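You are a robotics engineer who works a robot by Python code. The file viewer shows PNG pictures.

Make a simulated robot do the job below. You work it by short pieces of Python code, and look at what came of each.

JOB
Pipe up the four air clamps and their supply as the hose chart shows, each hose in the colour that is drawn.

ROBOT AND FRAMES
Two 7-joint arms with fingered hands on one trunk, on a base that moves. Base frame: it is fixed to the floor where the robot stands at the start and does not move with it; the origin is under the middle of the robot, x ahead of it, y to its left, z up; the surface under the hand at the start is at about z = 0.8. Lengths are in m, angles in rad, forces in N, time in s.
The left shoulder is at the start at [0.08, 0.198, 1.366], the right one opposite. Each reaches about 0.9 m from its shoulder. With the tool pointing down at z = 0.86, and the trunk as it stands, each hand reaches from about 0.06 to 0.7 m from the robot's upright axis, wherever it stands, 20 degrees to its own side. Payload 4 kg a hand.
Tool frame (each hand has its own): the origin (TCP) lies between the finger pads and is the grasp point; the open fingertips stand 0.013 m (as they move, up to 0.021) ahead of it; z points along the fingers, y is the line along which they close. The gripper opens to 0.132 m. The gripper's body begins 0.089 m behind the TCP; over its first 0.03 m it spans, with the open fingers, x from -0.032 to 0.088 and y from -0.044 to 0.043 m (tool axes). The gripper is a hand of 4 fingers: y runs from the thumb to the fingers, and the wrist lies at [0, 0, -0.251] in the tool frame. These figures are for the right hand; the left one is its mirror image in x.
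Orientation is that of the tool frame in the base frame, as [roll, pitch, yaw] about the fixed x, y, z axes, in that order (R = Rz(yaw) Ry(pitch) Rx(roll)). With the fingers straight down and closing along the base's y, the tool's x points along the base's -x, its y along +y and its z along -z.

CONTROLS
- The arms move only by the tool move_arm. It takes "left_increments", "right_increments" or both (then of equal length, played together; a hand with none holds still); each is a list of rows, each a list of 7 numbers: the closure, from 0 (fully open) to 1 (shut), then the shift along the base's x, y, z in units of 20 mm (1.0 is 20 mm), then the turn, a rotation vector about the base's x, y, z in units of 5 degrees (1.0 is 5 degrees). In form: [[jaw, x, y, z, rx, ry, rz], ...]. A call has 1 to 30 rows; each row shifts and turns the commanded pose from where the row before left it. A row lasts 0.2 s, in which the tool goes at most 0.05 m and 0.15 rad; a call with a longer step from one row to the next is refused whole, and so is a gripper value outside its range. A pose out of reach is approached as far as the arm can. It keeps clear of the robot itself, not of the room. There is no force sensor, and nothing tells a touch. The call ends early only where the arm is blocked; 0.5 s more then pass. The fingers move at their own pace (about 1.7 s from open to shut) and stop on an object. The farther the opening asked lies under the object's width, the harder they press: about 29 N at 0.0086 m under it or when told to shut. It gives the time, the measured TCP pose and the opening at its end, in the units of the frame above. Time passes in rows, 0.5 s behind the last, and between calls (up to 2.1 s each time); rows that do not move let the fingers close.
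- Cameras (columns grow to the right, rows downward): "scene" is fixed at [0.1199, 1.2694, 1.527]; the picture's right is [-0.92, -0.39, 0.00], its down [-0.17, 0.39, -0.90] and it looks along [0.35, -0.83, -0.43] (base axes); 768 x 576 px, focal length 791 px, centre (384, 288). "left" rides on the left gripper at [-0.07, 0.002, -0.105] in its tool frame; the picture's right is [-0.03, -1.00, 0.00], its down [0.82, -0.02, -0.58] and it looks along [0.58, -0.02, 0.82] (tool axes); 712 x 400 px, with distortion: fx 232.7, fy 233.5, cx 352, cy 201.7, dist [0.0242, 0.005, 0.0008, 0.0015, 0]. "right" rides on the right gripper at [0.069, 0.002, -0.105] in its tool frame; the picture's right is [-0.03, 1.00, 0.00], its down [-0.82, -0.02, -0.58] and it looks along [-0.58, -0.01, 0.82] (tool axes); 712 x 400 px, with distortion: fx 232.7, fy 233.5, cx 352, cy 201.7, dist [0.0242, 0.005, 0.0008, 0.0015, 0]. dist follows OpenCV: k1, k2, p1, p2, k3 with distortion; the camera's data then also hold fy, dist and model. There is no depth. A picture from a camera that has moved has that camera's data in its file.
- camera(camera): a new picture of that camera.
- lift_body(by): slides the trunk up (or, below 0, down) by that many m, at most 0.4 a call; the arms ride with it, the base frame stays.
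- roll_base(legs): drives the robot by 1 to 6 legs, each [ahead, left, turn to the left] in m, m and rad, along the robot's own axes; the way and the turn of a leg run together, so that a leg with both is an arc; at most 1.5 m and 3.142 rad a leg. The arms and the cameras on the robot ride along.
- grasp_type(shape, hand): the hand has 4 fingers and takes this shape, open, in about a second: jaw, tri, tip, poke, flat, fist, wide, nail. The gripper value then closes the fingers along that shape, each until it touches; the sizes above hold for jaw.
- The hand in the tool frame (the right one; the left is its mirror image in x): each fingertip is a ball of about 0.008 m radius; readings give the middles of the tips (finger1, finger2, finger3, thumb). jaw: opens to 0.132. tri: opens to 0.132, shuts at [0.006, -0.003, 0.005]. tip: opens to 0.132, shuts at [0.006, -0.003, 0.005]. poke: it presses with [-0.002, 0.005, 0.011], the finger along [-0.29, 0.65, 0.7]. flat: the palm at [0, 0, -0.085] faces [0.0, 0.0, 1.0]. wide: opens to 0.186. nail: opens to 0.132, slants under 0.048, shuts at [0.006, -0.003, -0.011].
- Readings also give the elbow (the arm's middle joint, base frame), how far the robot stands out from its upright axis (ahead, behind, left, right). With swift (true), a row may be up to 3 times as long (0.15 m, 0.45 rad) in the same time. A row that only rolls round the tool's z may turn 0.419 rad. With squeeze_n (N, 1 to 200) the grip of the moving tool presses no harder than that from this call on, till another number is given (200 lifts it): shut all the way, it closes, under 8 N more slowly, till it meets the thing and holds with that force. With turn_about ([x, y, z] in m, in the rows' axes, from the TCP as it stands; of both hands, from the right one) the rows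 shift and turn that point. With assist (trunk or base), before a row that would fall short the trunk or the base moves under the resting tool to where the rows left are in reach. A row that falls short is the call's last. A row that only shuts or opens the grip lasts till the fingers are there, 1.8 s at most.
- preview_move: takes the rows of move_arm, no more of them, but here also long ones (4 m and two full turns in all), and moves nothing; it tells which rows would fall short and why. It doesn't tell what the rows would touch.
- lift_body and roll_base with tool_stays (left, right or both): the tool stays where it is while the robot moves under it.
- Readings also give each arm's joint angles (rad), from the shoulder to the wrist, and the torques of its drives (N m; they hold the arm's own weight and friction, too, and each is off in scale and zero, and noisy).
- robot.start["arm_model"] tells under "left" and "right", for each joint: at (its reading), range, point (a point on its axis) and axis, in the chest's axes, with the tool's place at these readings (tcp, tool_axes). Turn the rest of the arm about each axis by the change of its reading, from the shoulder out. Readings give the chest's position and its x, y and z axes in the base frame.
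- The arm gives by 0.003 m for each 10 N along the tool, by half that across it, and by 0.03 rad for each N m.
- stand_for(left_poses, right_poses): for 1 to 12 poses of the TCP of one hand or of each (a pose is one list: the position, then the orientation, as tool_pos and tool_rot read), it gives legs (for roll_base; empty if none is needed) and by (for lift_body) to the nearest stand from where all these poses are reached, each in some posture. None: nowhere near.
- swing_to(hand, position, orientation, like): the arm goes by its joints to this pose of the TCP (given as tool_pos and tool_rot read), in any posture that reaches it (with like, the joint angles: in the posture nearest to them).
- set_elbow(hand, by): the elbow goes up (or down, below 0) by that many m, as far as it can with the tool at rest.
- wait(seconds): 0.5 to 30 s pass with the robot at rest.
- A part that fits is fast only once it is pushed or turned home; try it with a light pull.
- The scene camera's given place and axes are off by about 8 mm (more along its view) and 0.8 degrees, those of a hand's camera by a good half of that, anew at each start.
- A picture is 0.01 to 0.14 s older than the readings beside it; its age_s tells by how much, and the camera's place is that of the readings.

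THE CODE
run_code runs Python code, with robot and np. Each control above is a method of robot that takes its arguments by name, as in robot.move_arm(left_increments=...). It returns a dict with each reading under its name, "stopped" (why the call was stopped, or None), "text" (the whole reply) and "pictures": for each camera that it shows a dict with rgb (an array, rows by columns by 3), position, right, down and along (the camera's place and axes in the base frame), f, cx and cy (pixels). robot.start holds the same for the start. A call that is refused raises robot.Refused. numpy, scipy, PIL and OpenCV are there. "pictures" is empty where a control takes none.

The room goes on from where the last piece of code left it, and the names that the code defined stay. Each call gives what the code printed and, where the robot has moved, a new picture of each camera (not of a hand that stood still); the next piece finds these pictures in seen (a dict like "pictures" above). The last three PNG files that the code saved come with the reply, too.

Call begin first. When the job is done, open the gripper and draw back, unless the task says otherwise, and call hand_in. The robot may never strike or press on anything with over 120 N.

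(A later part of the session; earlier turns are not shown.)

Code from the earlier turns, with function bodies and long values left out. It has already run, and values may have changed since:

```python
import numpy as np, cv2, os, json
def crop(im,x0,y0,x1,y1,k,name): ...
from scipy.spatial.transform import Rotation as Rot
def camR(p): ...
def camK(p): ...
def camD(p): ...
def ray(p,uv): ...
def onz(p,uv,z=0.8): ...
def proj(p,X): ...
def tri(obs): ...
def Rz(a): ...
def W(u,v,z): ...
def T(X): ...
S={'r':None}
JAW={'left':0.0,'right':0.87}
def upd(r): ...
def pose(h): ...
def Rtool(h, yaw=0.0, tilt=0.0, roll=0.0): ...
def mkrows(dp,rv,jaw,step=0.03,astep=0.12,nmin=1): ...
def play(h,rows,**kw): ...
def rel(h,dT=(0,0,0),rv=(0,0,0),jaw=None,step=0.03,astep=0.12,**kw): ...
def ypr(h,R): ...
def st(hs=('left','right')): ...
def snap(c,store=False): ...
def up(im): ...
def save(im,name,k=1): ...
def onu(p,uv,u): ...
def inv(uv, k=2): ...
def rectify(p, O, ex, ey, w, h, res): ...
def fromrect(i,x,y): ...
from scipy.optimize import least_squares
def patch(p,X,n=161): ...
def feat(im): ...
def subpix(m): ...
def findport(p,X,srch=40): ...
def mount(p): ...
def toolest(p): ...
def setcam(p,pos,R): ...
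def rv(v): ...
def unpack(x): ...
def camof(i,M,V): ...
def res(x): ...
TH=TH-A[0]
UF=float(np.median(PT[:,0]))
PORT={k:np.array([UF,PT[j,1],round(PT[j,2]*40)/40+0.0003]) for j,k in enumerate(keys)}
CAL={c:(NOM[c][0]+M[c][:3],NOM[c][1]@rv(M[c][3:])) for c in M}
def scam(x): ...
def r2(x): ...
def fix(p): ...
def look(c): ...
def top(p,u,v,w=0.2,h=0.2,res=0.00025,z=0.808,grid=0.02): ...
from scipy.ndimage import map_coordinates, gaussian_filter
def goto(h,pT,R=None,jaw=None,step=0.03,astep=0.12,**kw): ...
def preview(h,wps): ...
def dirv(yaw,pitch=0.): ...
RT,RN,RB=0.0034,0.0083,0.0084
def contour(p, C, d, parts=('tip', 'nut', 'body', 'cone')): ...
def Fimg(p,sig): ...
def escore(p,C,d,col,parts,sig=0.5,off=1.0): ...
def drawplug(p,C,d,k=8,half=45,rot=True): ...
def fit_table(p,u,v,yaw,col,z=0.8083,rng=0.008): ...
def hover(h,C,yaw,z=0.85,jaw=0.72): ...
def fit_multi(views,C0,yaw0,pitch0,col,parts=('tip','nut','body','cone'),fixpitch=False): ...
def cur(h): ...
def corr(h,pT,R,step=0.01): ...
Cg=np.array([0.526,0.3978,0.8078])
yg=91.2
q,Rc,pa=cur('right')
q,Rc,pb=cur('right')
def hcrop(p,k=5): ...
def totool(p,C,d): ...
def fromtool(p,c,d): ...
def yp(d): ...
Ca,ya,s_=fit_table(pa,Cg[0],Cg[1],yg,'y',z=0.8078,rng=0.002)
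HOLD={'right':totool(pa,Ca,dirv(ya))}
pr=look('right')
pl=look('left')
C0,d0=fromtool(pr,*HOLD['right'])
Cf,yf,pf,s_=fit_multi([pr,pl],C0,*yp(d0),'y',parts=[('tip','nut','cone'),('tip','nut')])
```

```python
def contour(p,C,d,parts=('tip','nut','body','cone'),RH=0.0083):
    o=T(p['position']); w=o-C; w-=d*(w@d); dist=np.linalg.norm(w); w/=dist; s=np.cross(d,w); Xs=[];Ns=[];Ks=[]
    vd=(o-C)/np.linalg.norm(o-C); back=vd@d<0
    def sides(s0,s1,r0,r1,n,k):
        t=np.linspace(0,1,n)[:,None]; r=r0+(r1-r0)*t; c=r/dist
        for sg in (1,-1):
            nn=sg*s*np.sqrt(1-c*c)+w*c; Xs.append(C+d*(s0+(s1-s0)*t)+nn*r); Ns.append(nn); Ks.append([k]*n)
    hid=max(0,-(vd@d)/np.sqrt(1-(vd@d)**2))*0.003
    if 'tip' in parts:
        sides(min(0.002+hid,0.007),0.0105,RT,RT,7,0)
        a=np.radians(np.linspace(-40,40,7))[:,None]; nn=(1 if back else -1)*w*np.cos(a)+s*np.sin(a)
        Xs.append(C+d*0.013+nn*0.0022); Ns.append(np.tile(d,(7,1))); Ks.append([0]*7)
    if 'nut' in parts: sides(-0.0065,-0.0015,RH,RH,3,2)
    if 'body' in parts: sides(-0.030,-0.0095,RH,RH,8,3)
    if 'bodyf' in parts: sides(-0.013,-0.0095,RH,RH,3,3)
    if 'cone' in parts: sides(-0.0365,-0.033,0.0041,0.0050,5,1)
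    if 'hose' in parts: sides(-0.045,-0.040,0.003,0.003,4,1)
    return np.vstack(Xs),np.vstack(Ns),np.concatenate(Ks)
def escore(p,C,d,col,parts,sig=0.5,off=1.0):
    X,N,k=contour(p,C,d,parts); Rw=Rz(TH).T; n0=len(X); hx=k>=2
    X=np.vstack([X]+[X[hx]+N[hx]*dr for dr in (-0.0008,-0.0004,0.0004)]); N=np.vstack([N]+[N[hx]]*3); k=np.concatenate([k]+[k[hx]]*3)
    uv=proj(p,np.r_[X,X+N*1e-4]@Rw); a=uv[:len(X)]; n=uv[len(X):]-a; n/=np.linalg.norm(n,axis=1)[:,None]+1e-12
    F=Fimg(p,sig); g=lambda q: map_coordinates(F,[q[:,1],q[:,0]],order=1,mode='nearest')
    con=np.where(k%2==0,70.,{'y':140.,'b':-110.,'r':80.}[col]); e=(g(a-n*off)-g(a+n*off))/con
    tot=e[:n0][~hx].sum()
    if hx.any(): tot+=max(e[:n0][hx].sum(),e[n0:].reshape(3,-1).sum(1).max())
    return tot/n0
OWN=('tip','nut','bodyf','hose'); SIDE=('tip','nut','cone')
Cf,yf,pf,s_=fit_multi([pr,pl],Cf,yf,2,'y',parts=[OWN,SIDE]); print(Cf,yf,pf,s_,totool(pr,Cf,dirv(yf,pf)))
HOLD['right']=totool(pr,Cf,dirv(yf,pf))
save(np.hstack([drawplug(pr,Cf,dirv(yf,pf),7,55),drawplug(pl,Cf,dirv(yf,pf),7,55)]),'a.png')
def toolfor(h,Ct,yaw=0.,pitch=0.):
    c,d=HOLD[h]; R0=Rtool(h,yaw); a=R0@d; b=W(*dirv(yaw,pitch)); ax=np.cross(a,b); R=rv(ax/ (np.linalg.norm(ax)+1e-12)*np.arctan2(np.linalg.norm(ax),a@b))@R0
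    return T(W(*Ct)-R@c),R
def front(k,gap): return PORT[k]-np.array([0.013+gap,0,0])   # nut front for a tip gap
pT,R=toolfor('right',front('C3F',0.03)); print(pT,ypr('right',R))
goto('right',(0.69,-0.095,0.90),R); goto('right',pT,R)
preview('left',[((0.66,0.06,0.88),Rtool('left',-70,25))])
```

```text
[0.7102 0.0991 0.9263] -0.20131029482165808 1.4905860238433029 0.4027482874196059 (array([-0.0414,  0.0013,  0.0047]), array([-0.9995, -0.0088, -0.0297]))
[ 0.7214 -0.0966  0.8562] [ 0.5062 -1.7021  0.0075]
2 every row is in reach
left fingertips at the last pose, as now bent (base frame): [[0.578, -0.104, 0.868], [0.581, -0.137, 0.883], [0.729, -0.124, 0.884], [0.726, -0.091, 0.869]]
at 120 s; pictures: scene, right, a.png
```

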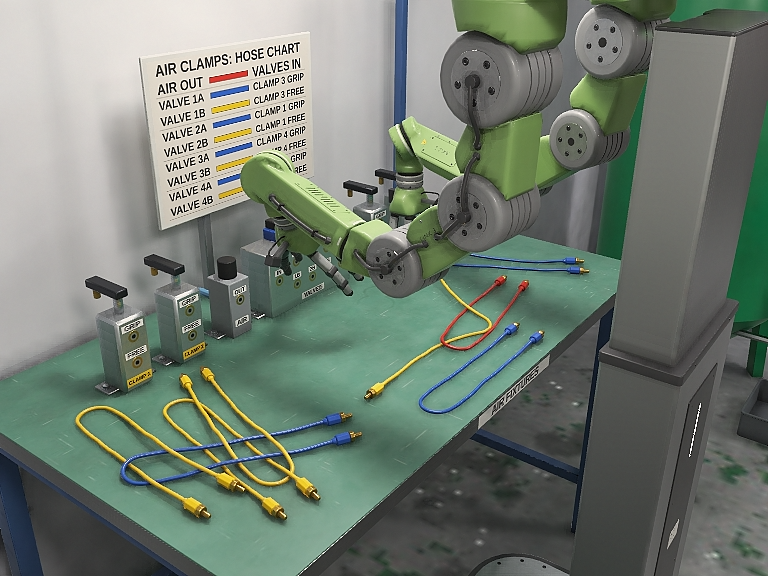

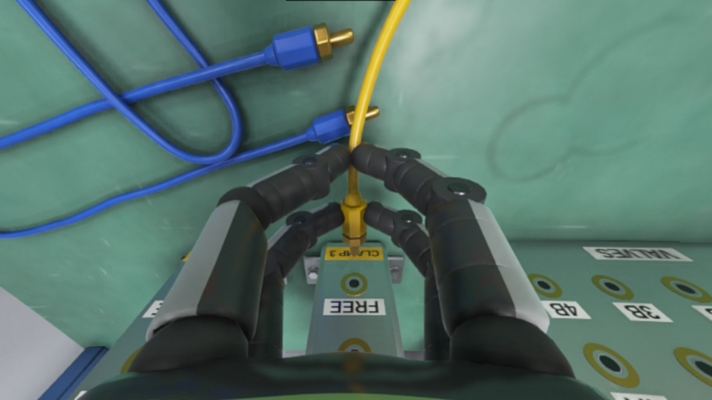

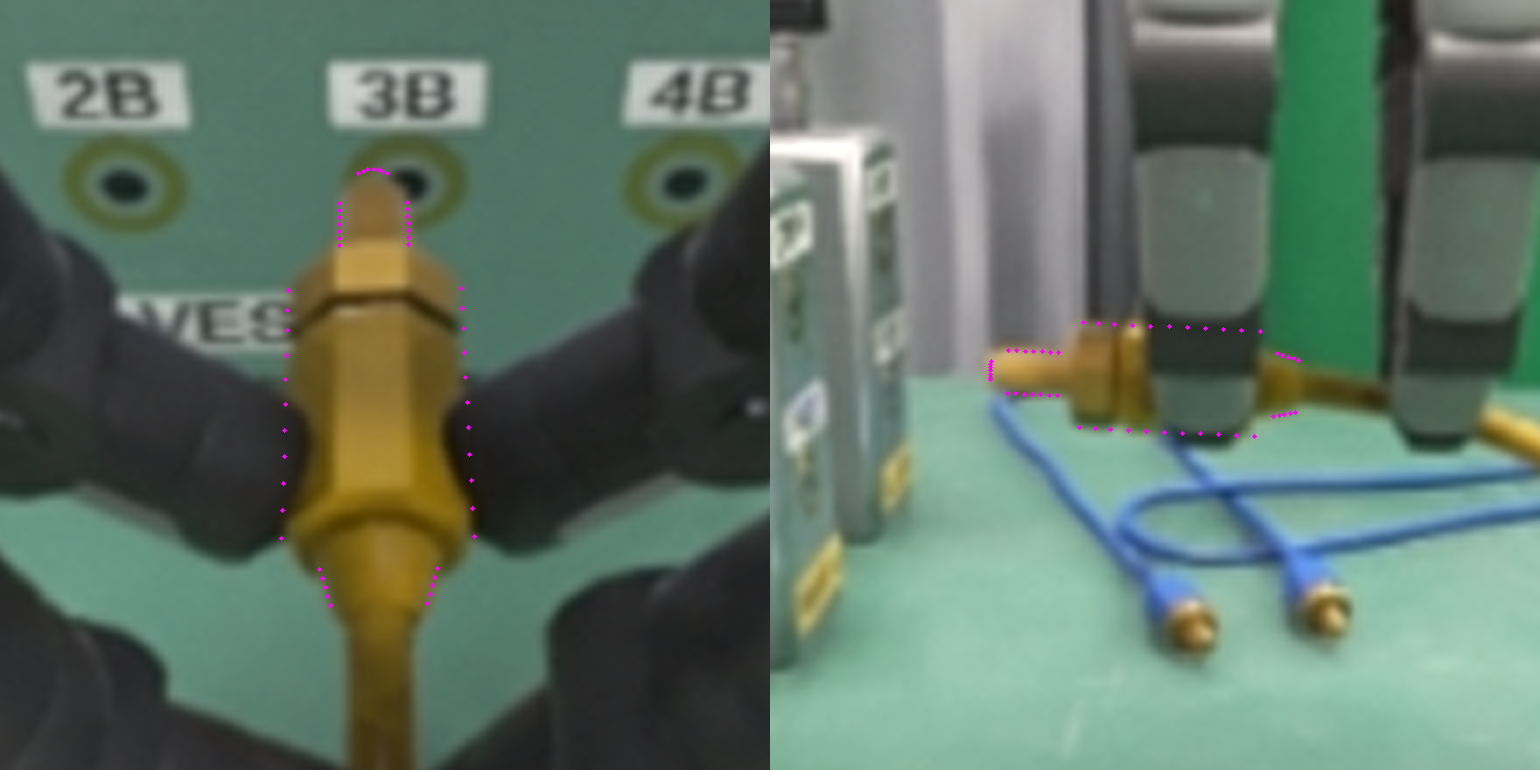

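```python
USED=set()
def refine(p,verbose=False,skip=()):
    ob=[]
    for k,X in PORT.items():
        if k in USED or k in skip: continue
        d=T(p['position'])-X; L=np.linalg.norm(d)
        if -d[0]/L<0.3 or L>0.36: continue
        uv=proj(p,W(*X))
        if not(20<uv[0]<690 and 20<uv[1]<380): continue
        r=findport(p,X,16)
        if r and r[1]>0.82 and r[2]>0.92: ob.append((k,proj(p,W(*r[0]))))
    if not ob: 
        if verbose: print('no ports')
        return p
    t,Rm=CAL[p['cam']]
    def mk(x):
        R=rv(x[3:])@p['R']; tp=p['tp']+x[:3]; q=setcam(p,tp+R@t,R@Rm); q['tp']=tp; q['R']=R; return q
    Xw=np.array([W(*PORT[k]) for k,_ in ob]); U=np.array([u for _,u in ob])
    f=lambda x: np.r_[((proj(mk(x),Xw)-U)/0.15).ravel(),x/np.array([.0005]*3+[.001]*3)]
    so=least_squares(f,np.zeros(6),x_scale=0.001,loss='soft_l1')
    if verbose: print('ports',[k for k,_ in ob],'shift mm',(T(so.x[:3])*1000).round(2),'res',abs(f(so.x)[:-6]).max().round(1))
    return mk(so.x)
def state(h,k,verbose=True):
    p=refine(look(h),verbose); C,d=fromtool(p,*HOLD[h]); tip=C+0.013*d
    if verbose: print('  tip-port mm',((tip-PORT[k])*1000).round(2),'yaw,pitch',np.round(yp(d),2))
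    return p,C,d,tip-PORT[k]
def servo(h,k,gap,gain=1.0,rot=True,step=0.004):
    p,C,d,e=state(h,k,False); pT,R=toolfor(h,front(k,gap))
    if rot: dp=W(*pT)-p['tp']; r_=Rot.from_matrix(R@p['R'].T).as_rotvec()
    else: dp=W(*(np.array([-gap,0,0])-e)); r_=np.zeros(3)
    play(h,mkrows(dp*gain,r_,JAW[h],step,0.05)); return state(h,k)
goto('left',(0.68,0.04,0.875),Rtool('left',-75,25))
servo('right','C3F',0.02); pr,C,d,e=servo('right','C3F',0.012)
pl=refine(look('left'),True)
Cf,yf,pf,s_=fit_multi([pr,pl],C,*yp(d),'y',parts=[OWN,SIDE]); print(Cf,yf,pf,s_,totool(pr,Cf,dirv(yf,pf)))
save(np.hstack([drawplug(pr,Cf,dirv(yf,pf),7,55),drawplug(pl,Cf,dirv(yf,pf),7,55)]),'a.png'); st()
```

```text
SHORT left 0.1331 0.174 ['left hand out of reach, approached as far as the arm can: row 3 (row 3: joint 5 at its end (1 is at the shoulder); short by 0.016 m and 0.017 rad)', "left joints allow a turn about the tool's z of: [2.618, -3.142]"]
ports ['C3F', '3B', '4A', '4B'] shift mm [ 0.11  0.35 -0.36] res 0.9
  tip-port mm [-19.66  -0.51   1.27] yaw,pitch [-0.14 -0.03]
ports ['C3F', '3B', '4A', '4B'] shift mm [-0.62 -0.05 -0.2 ] res 0.7
  tip-port mm [-11.82  -0.27  -1.  ] yaw,pitch [-0.14 -0.18]
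ports ['1A', '1B', '3B', '4A', '4B'] shift mm [-1.6   0.61  0.03] res 1.6
[ 0.7792 -0.0952  0.8489] 0.3872918057137965 -0.9618063932394467 0.25476955657136824 (array([-0.0399,  0.0013,  0.0052]), array([-0.9999,  0.0004, -0.016 ]))
left T [0.6858 0.1685 0.9093] yaw,tilt,roll [-84.5  28.1   0.1] w 0.1317 q [-0.272, 0.126, 0.417, 1.395, 2.862, 2.145, -0.262]
right T [ 0.7404 -0.0971  0.8557] yaw,tilt,roll [ 0.2 -1.9 -0.1] w 0.0006 q [0.211, 0.25, 0.649, 0.787, 2.403, 2.119, 0.632]
base [0.1668 0.2026] 0.3 chest z 1.3486 t 124.5
at 124 s; pictures: scene, right, left, a.png
```

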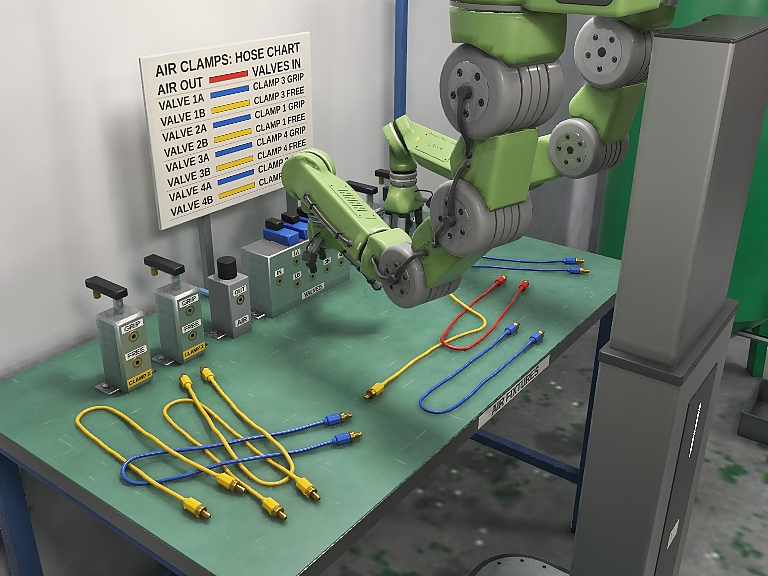

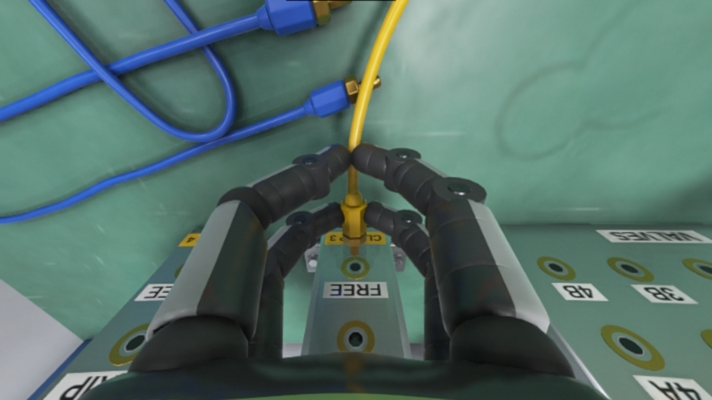

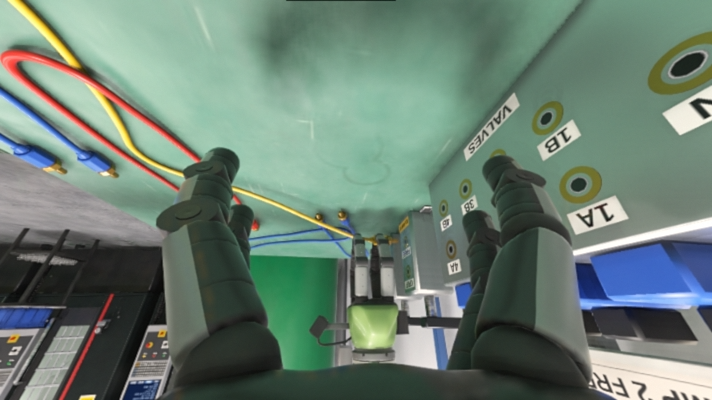

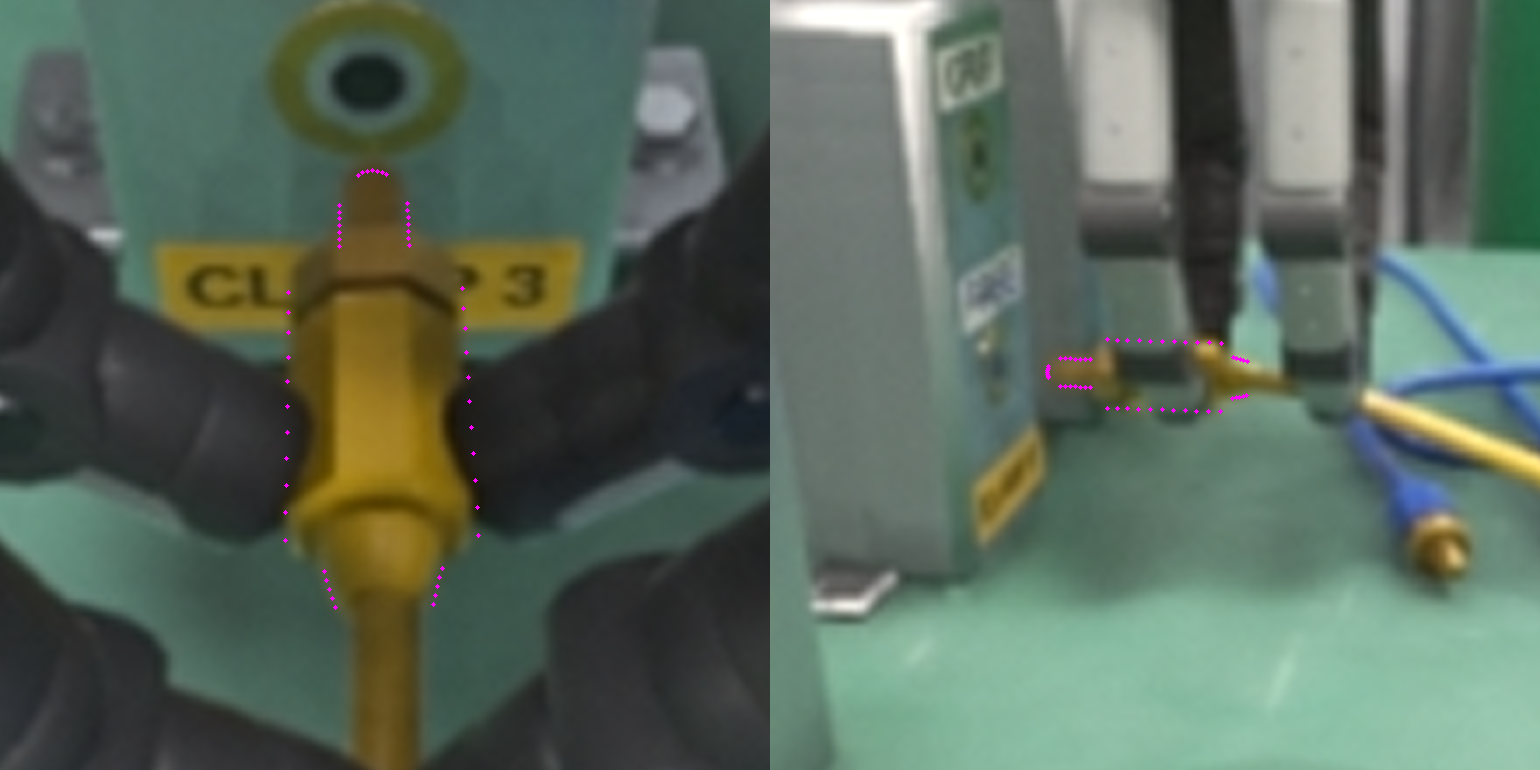

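```python
def own(h,p=None,k=5):
    p=p or look(h); C,d=fromtool(p,*HOLD[h]); im=cv2.resize(p['rgb'][170:300,305:400],None,fx=k,fy=k,interpolation=cv2.INTER_CUBIC)
    im=np.clip(255*(im/255.)**0.75,0,255).astype('u1')
    X,N,kk=contour(p,C,d,('tip','nut','body','cone')); uv=(proj(p,X@Rz(TH).T)-[305,170])*k+(k-1)/2
    for q in uv: cv2.circle(im,(int(round(q[0])),int(round(q[1]))),1,(255,0,255),-1)
    return up(im)
ims=[]
p,C,d,e=servo('right','C3F',0.006,gain=0.8,rot=False)
p,C,d,e=servo('right','C3F',0.002,gain=0.8,rot=False); ims.append(own('right',p))
for i in range(2):
    rel('right',(0.004,0,0),step=0.002); p,C,d,e=state('right','C3F'); ims.append(own('right',p)); print(S['r']['right_joint torques'])
save(np.hstack(ims),'a.png')
pl=look('left'); save(drawplug(pl,C,d,8,40),'b.png')
```

```text
ports ['C3G', 'C4G', '3B', '4A', '4B'] shift mm [-0.38  0.92  0.66] res 2.8
  tip-port mm [-5.79  0.82  0.77] yaw,pitch [-0.18 -0.07]
ports ['C4G', '3B', '4A', '4B'] shift mm [ 0.22  0.35 -0.67] res 1.5
  tip-port mm [-3.12  0.06  0.35] yaw,pitch [-0.16  0.19]
ports ['C4G', '3B', '4A', '4B'] shift mm [-0.84  0.34 -0.75] res 1.3
  tip-port mm [ 1.   -0.15 -0.37] yaw,pitch [-0.19  0.19]
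[-0.65, 13.89, 12.42, 6.26, -0.13, -0.04, -0.04]
ports ['C4G', '3B', '4B'] shift mm [-0.29  0.17 -0.06] res 0.6
  tip-port mm [4.33 0.2  0.12] yaw,pitch [-0.25  0.21]
[-1.5, 16.14, 12.92, 6.94, 0.27, -0.34, -0.02]
at 127 s; pictures: scene, right, a.png, b.png
```

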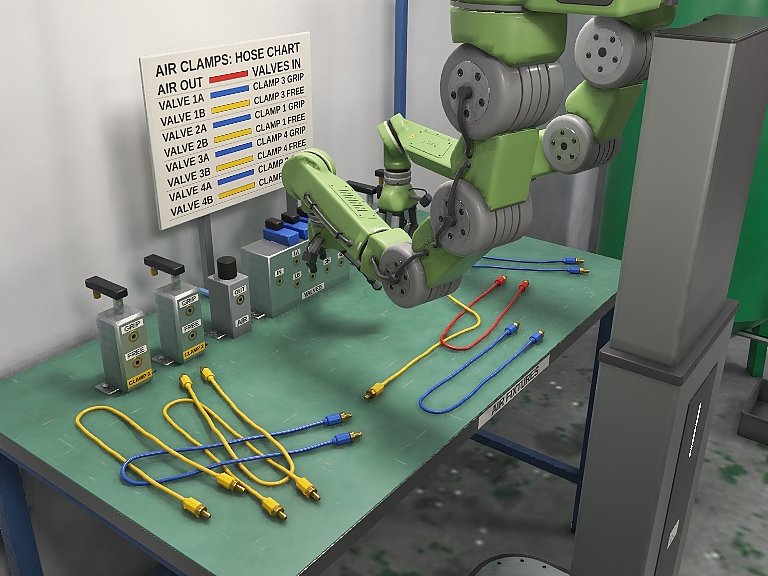

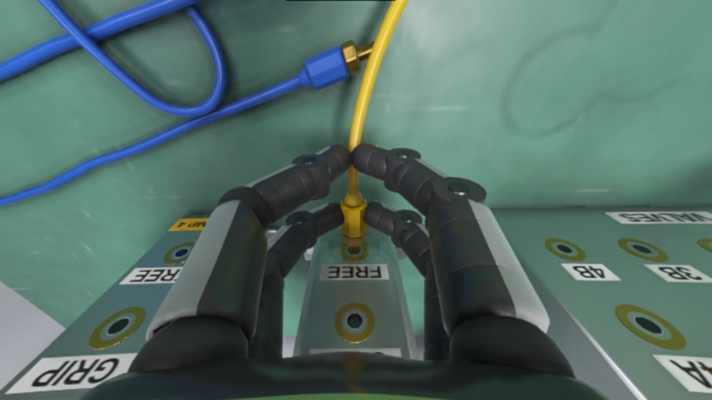

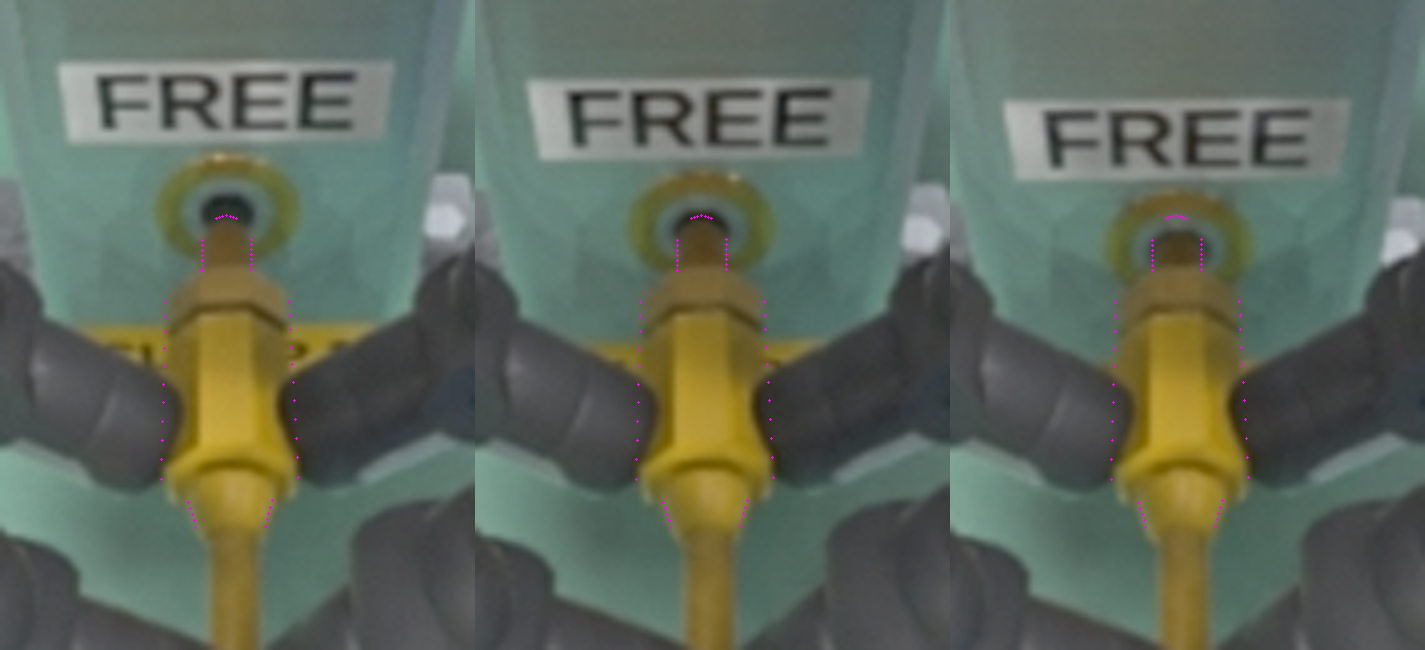

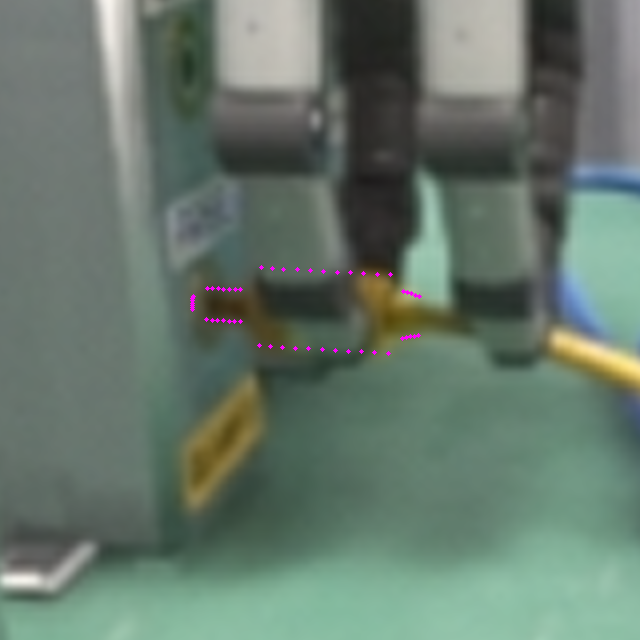

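```python
im=up(cv2.resize(pl['rgb'][200:380,290:480],None,fx=6,fy=6,interpolation=cv2.INTER_CUBIC))
pr=look('right')
def toim(X): 
    uv=(proj(pl,X)-[290,200])*6+2.5; return int(im.shape[1]-1-uv[0]),int(im.shape[0]-1-uv[1])
for x in (-0.032,-0.05):
    for z in (-0.089,-0.119,-0.15):
        cv2.circle(im,toim(pr['tp']+pr['R']@np.array([x,0,z])),3,(255,0,255),-1)
for u in (UF,UF+0.01,UF+0.02):
    for z in (0.94,0.96,0.98,1.0): cv2.circle(im,toim(W(u,-0.095,z)),3,(255,255,0),-1)
save(im,'a.png')
```

```text
at 127 s; pictures: a.png
```

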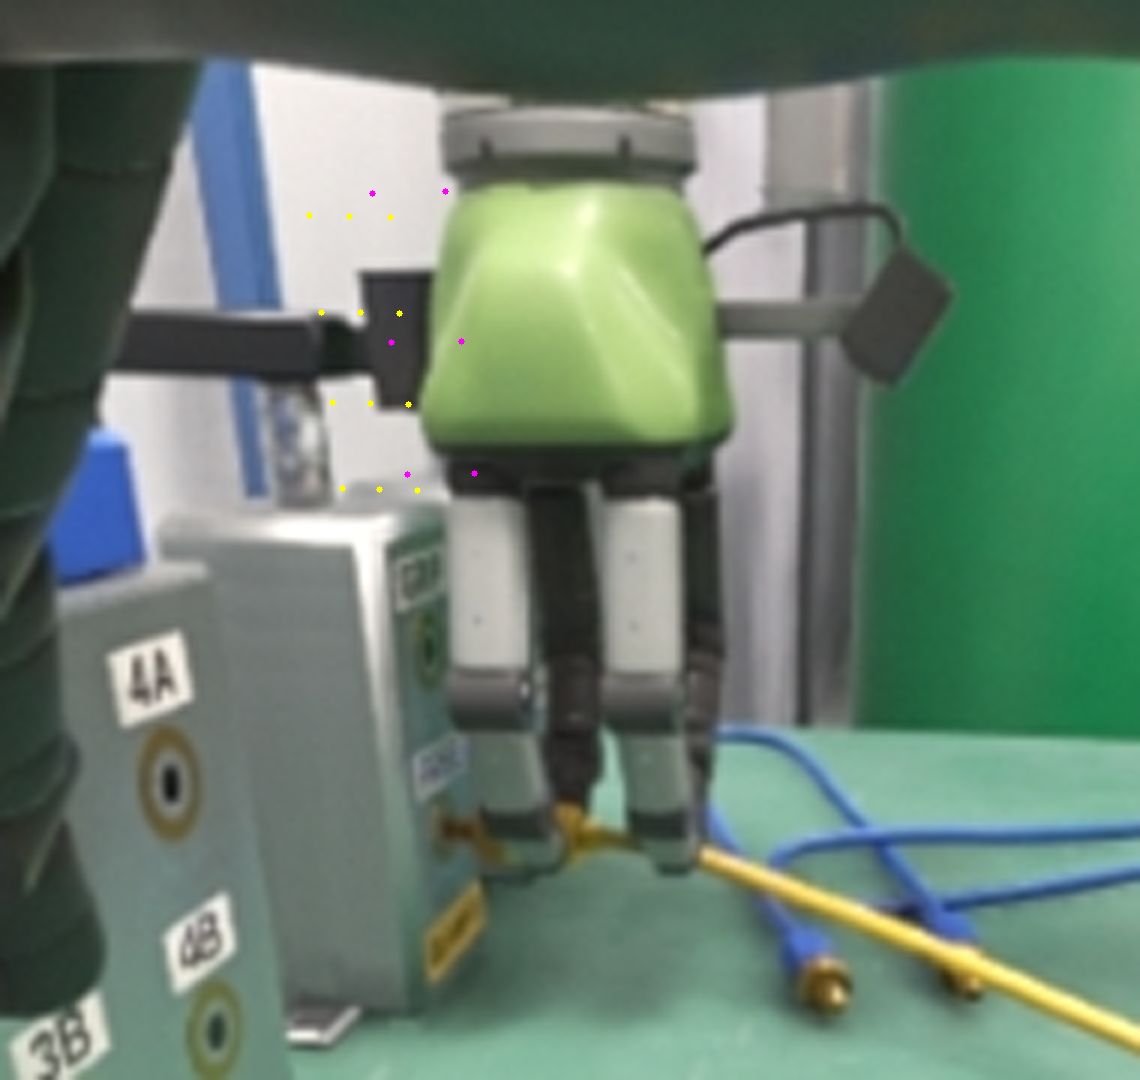

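```python
def pinch(h): return np.array([-0.018 if h=='right' else 0.018,0,0.005])
def lean(h,deg):
    p,R=pose(h); c=R@pinch(h); r_=W(0,-np.radians(deg),0)
    play(h,mkrows(c-rv(r_)@c,r_,JAW[h],0.01,0.03))
ims=[]
rel('right',(0.003,0,0),step=0.002); p,C,d,e=state('right','C3F'); print(S['r']['right_joint torques'])
lean('right',3); p,C,d,e=state('right','C3F'); print(S['r']['right_joint torques']); ims.append(own('right',p))
for i in range(2):
    rel('right',(0.003,0,0),step=0.002); p,C,d,e=state('right','C3F'); ims.append(own('right',p)); print(S['r']['right_joint torques'])
save(np.hstack(ims),'a.png')
pl=look('left'); save(up(cv2.resize(pl['rgb'][200:380,290:480],None,fx=5,fy=5,interpolation=cv2.INTER_CUBIC)),'b.png')
```

```text
ports ['C4G', '3B', '4B'] shift mm [-0.81 -0.11 -0.3 ] res 0.2
  tip-port mm [ 5.66  0.05 -0.59] yaw,pitch [-0.24  0.13]
[-1.57, 17.19, 13.8, 7.6, 0.33, -0.8, -0.03]
ports ['C3G', 'C4G', 'C4F', '3B', '4B'] shift mm [-0.97 -0.29  0.64] res 0.8
  tip-port mm [7.81 0.15 1.1 ] yaw,pitch [-0.35  2.74]
[-1.28, 16.05, 13.2, 7.22, 0.2, -0.34, -0.07]
ports ['C3G', 'C4G', 'C4F', '3B', '4B'] shift mm [-0.67  0.42  0.31] res 1.0
  tip-port mm [ 8.56 -0.04  0.85] yaw,pitch [-0.39  2.54]
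[-1.6, 18.73, 14.81, 8.41, 0.46, -1.29, 0.03]
ports ['C3G', 'C4G', 'C4F', '3B', '4B'] shift mm [-0.74  0.46 -0.74] res 0.9
  tip-port mm [ 9.3  -0.02  0.19] yaw,pitch [-0.44  2.43]
[-2.06, 19.96, 15.53, 9.07, 0.52, -1.56, 0.0]
at 130 s; pictures: scene, right, a.png, b.png
```

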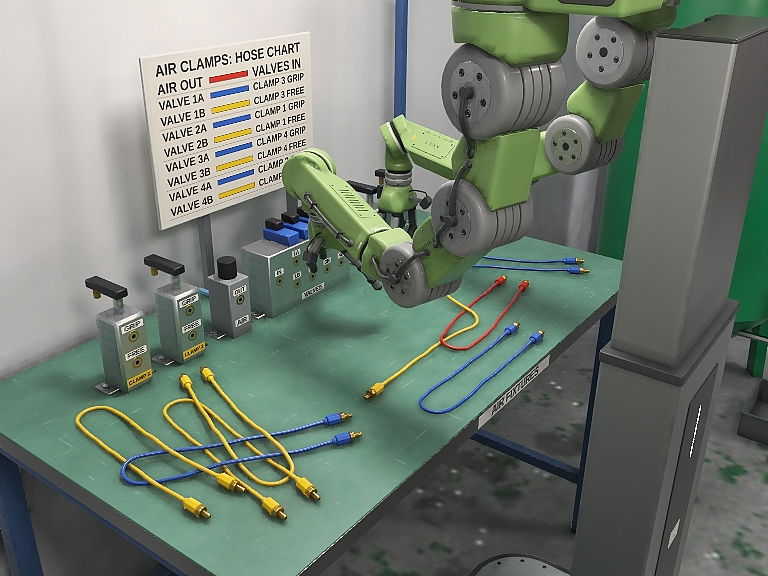

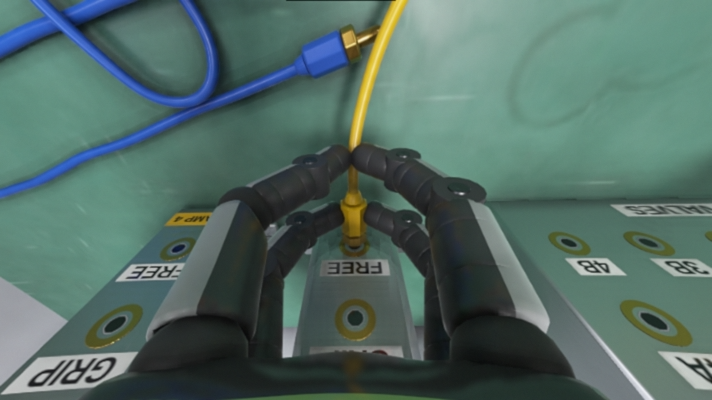

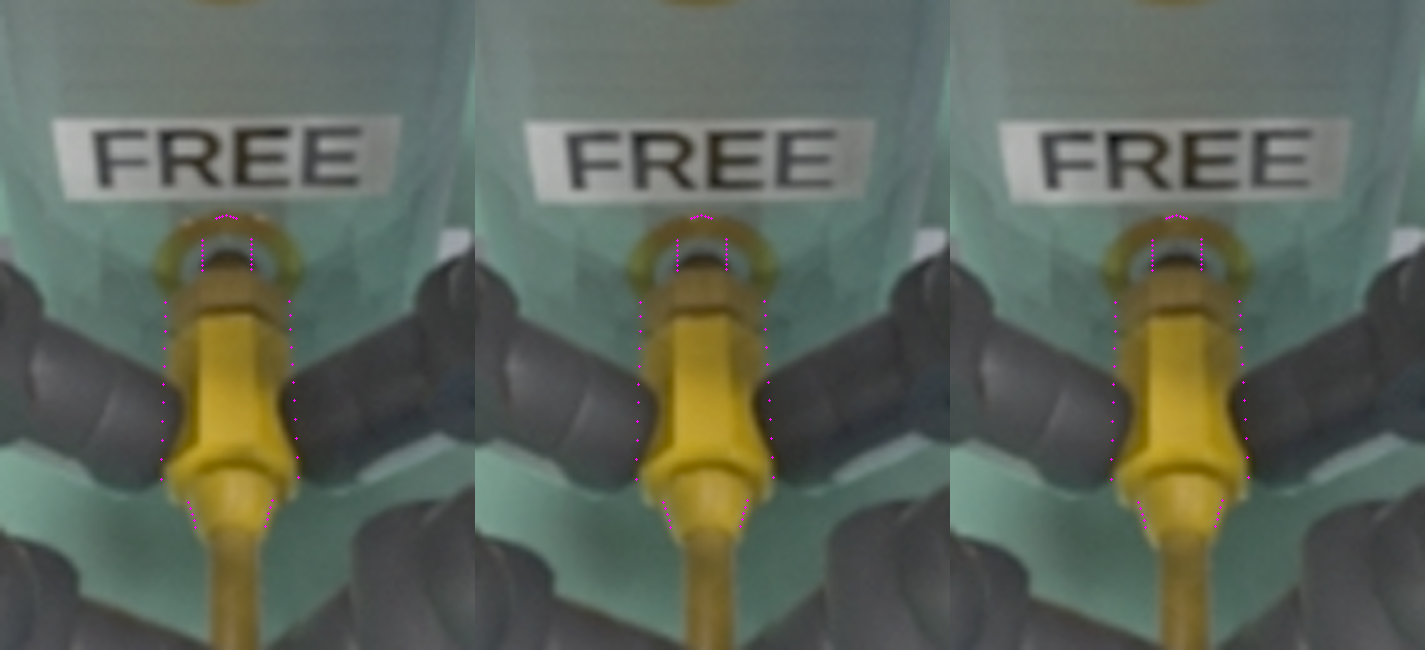

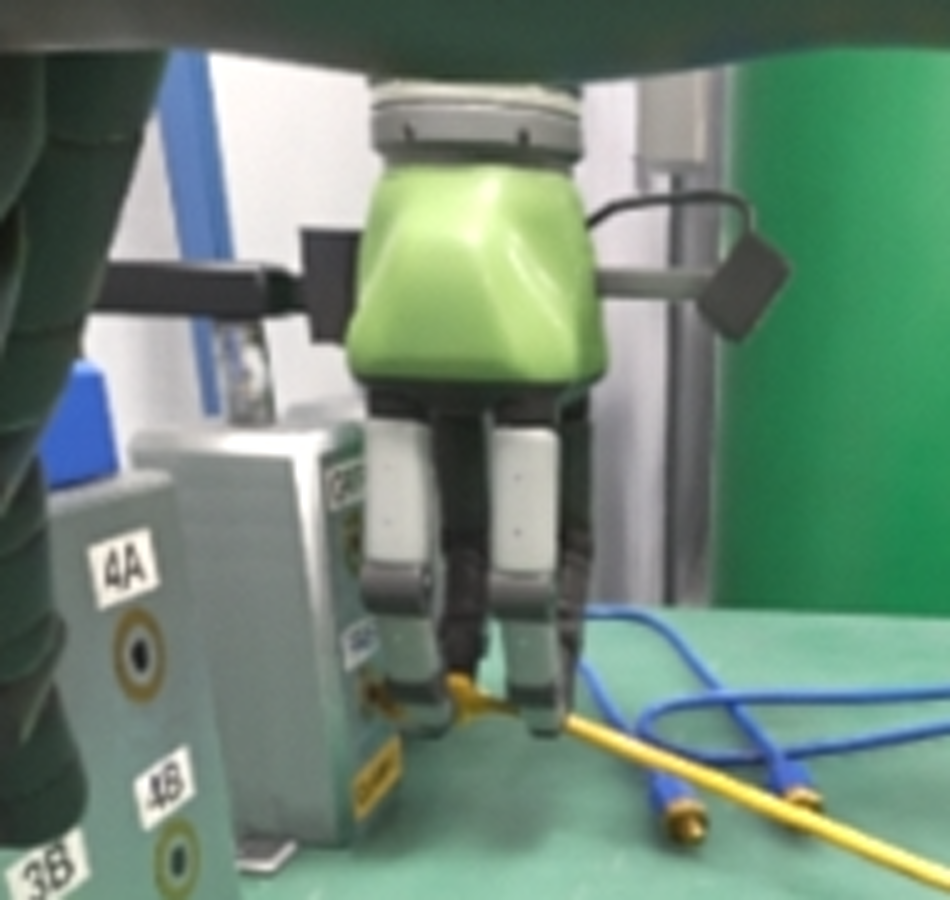

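```python
ims=[]
for i in range(3):
    rel('right',(0.002,0,0),step=0.002); p,C,d,e=state('right','C3F'); ims.append(own('right',p)); print(S['r']['right_joint torques'],S['r']['right_gripper_width'])
    if e[0]>0.0125: break
save(np.hstack(ims),'a.png')
```

```text
ports ['C3G', 'C4G', 'C4F', '3B', '4B'] shift mm [-0.06  0.65  0.31] res 0.9
  tip-port mm [10.44  0.12  0.12] yaw,pitch [-0.21  2.45]
[-2.09, 21.1, 16.96, 10.18, 0.9, -2.23, -0.06] 0.0006
ports ['C3G', 'C4G', 'C4F', '3B', '4B'] shift mm [-0.52  1.09 -0.09] res 1.8
  tip-port mm [14.03  0.31  0.6 ] yaw,pitch [-0.15  2.59]
[-2.59, 20.84, 16.02, 9.43, 0.59, -1.9, 0.01] 0.0006
at 131 s; pictures: scene, right, a.png
```

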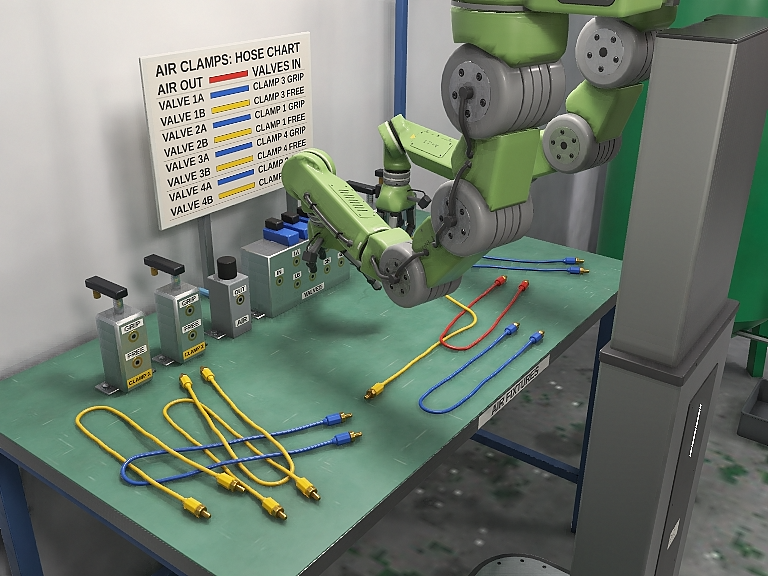

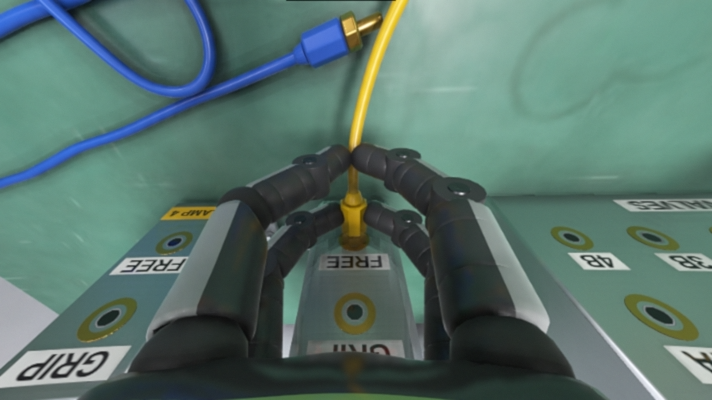

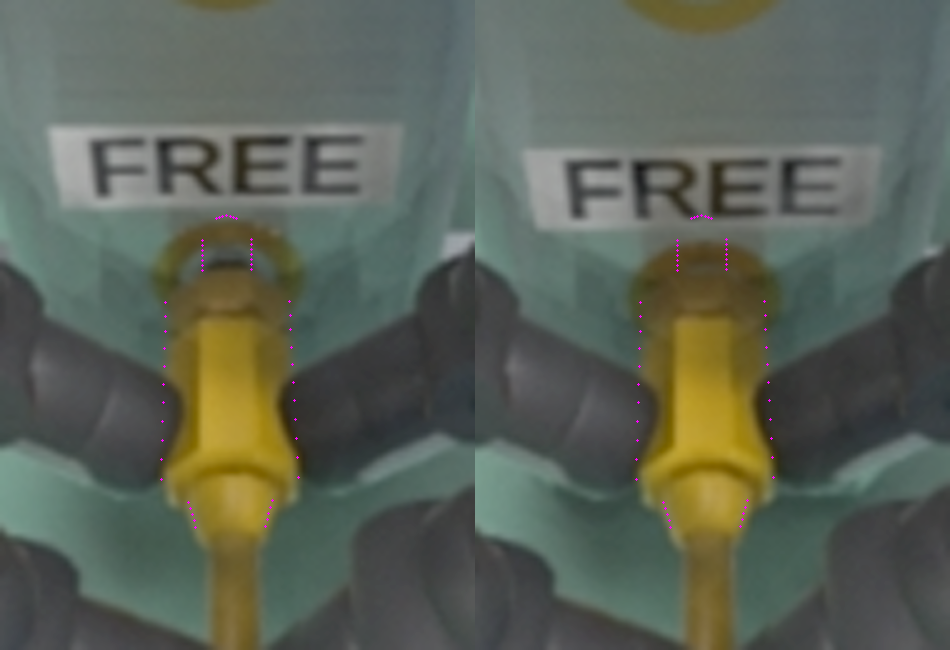

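```python
ims=[]
for dx in (0.002,0.002,-0.008,-0.004,-0.003):
    rel('right',(dx,0,0),step=0.002); p,C,d,e=state('right','C3F'); ims.append(own('right',p,3)); print(dx,S['r']['right_joint torques'])
save(np.hstack(ims),'a.png',1.2)
```

```text
ports ['C3G', 'C4G', 'C4F', '3B', '4B'] shift mm [-0.47 -0.17 -0.2 ] res 1.1
  tip-port mm [14.73  0.04  1.06] yaw,pitch [-0.18  2.57]
0.002 [-2.25, 21.77, 16.37, 9.54, 0.71, -2.1, 0.03]
ports ['C3G', 'C4G', 'C4F', '3B', '4B'] shift mm [-0.5  -0.16 -0.1 ] res 1.0
  tip-port mm [14.86 -0.02  1.01] yaw,pitch [-0.16  2.48]
0.002 [-1.36, 22.51, 17.14, 10.25, 0.53, -2.77, -0.02]
ports ['C3G', 'C4G', 'C4F', '3B', '4B'] shift mm [-0.66  0.22 -0.71] res 0.8
  tip-port mm [14.33 -0.17  1.57] yaw,pitch [0.09 2.82]
-0.008 [-0.16, 16.21, 13.58, 7.57, -0.25, -0.75, -0.04]
ports ['C3G', 'C4G', 'C4F', '3B', '4B'] shift mm [ 0.33  1.33 -0.16] res 1.1
  tip-port mm [13.85 -0.14  2.09] yaw,pitch [0.13 3.11]
-0.004 [0.48, 12.49, 11.37, 5.82, -0.63, 0.61, -0.02]
ports ['C3G', 'C4G', 'C4F', '3B', '4B'] shift mm [-0.83  1.26 -0.87] res 0.9
  tip-port mm [12.68 -0.18  2.84] yaw,pitch [0.15 3.18]
-0.003 [0.9, 9.87, 10.0, 4.81, -0.85, 1.45, -0.04]
at 135 s; pictures: scene, a.png
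```

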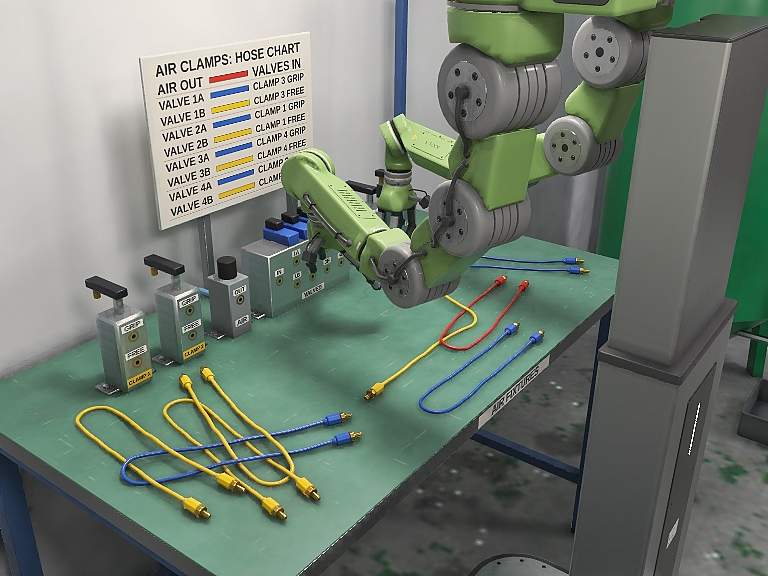

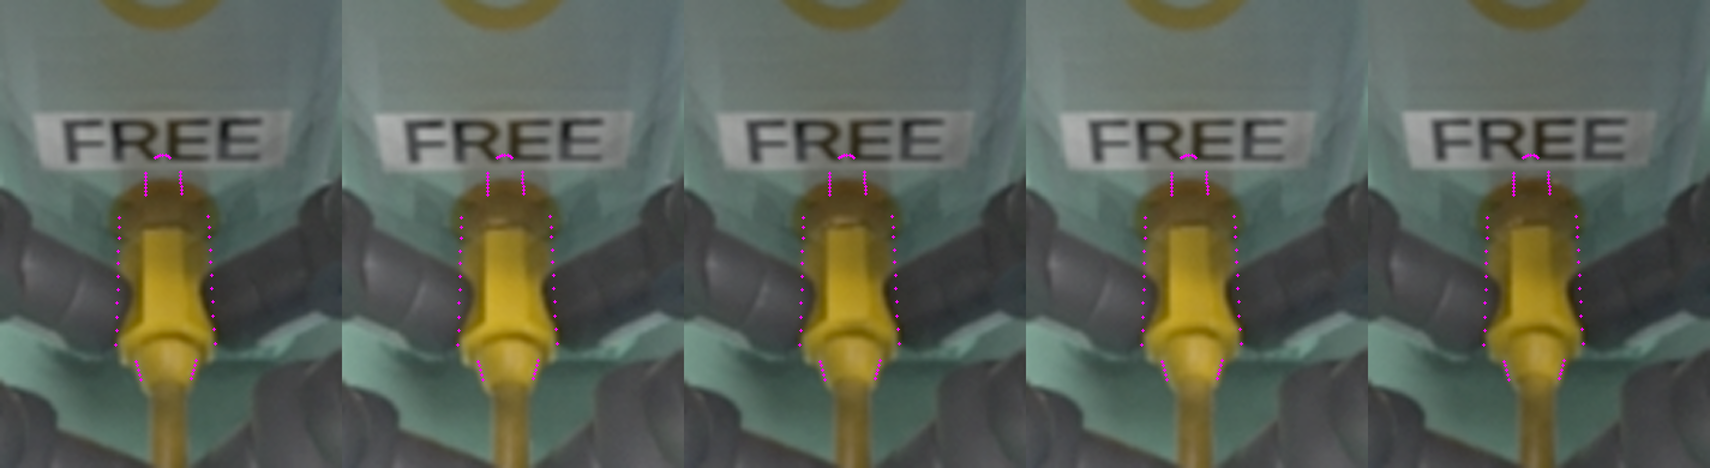

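```python
rel('right',(0.005,0,0),step=0.002); print(S['r']['right_joint torques'])
rel('right',jaw=0.76); upd(robot.wait(seconds=0.5)); p1=look('right')
rel('right',(-0.004,0,0.02),step=0.008); rel('right',(-0.03,0,0.05),step=0.015)
USED.add('C3F')
p2=look('right'); pl=look('left')
Cs=front('C3F',-0.013); ds=dirv(0)
save(np.hstack([drawplug(p1,Cs,ds,6,45),drawplug(p2,Cs,ds,6,45),drawplug(pl,Cs,ds,9,30)]),'a.png')
st()
```

```text
[0.32, 14.59, 12.36, 6.62, -0.23, -0.25, 0.04]
left T [0.6847 0.1676 0.9091] yaw,tilt,roll [-84.6  28.1  -0.1] w 0.1317 q [-0.271, 0.127, 0.417, 1.393, 2.861, 2.149, -0.264]
right T [ 0.7293 -0.0973  0.9259] yaw,tilt,roll [0.6 1.5 0.3] w 0.0324 q [0.227, 0.105, 0.885, 0.89, 2.272, 2.354, 0.466]
base [0.1668 0.2026] 0.3 chest z 1.349 t 139.6
at 140 s; pictures: scene, right, a.png
```

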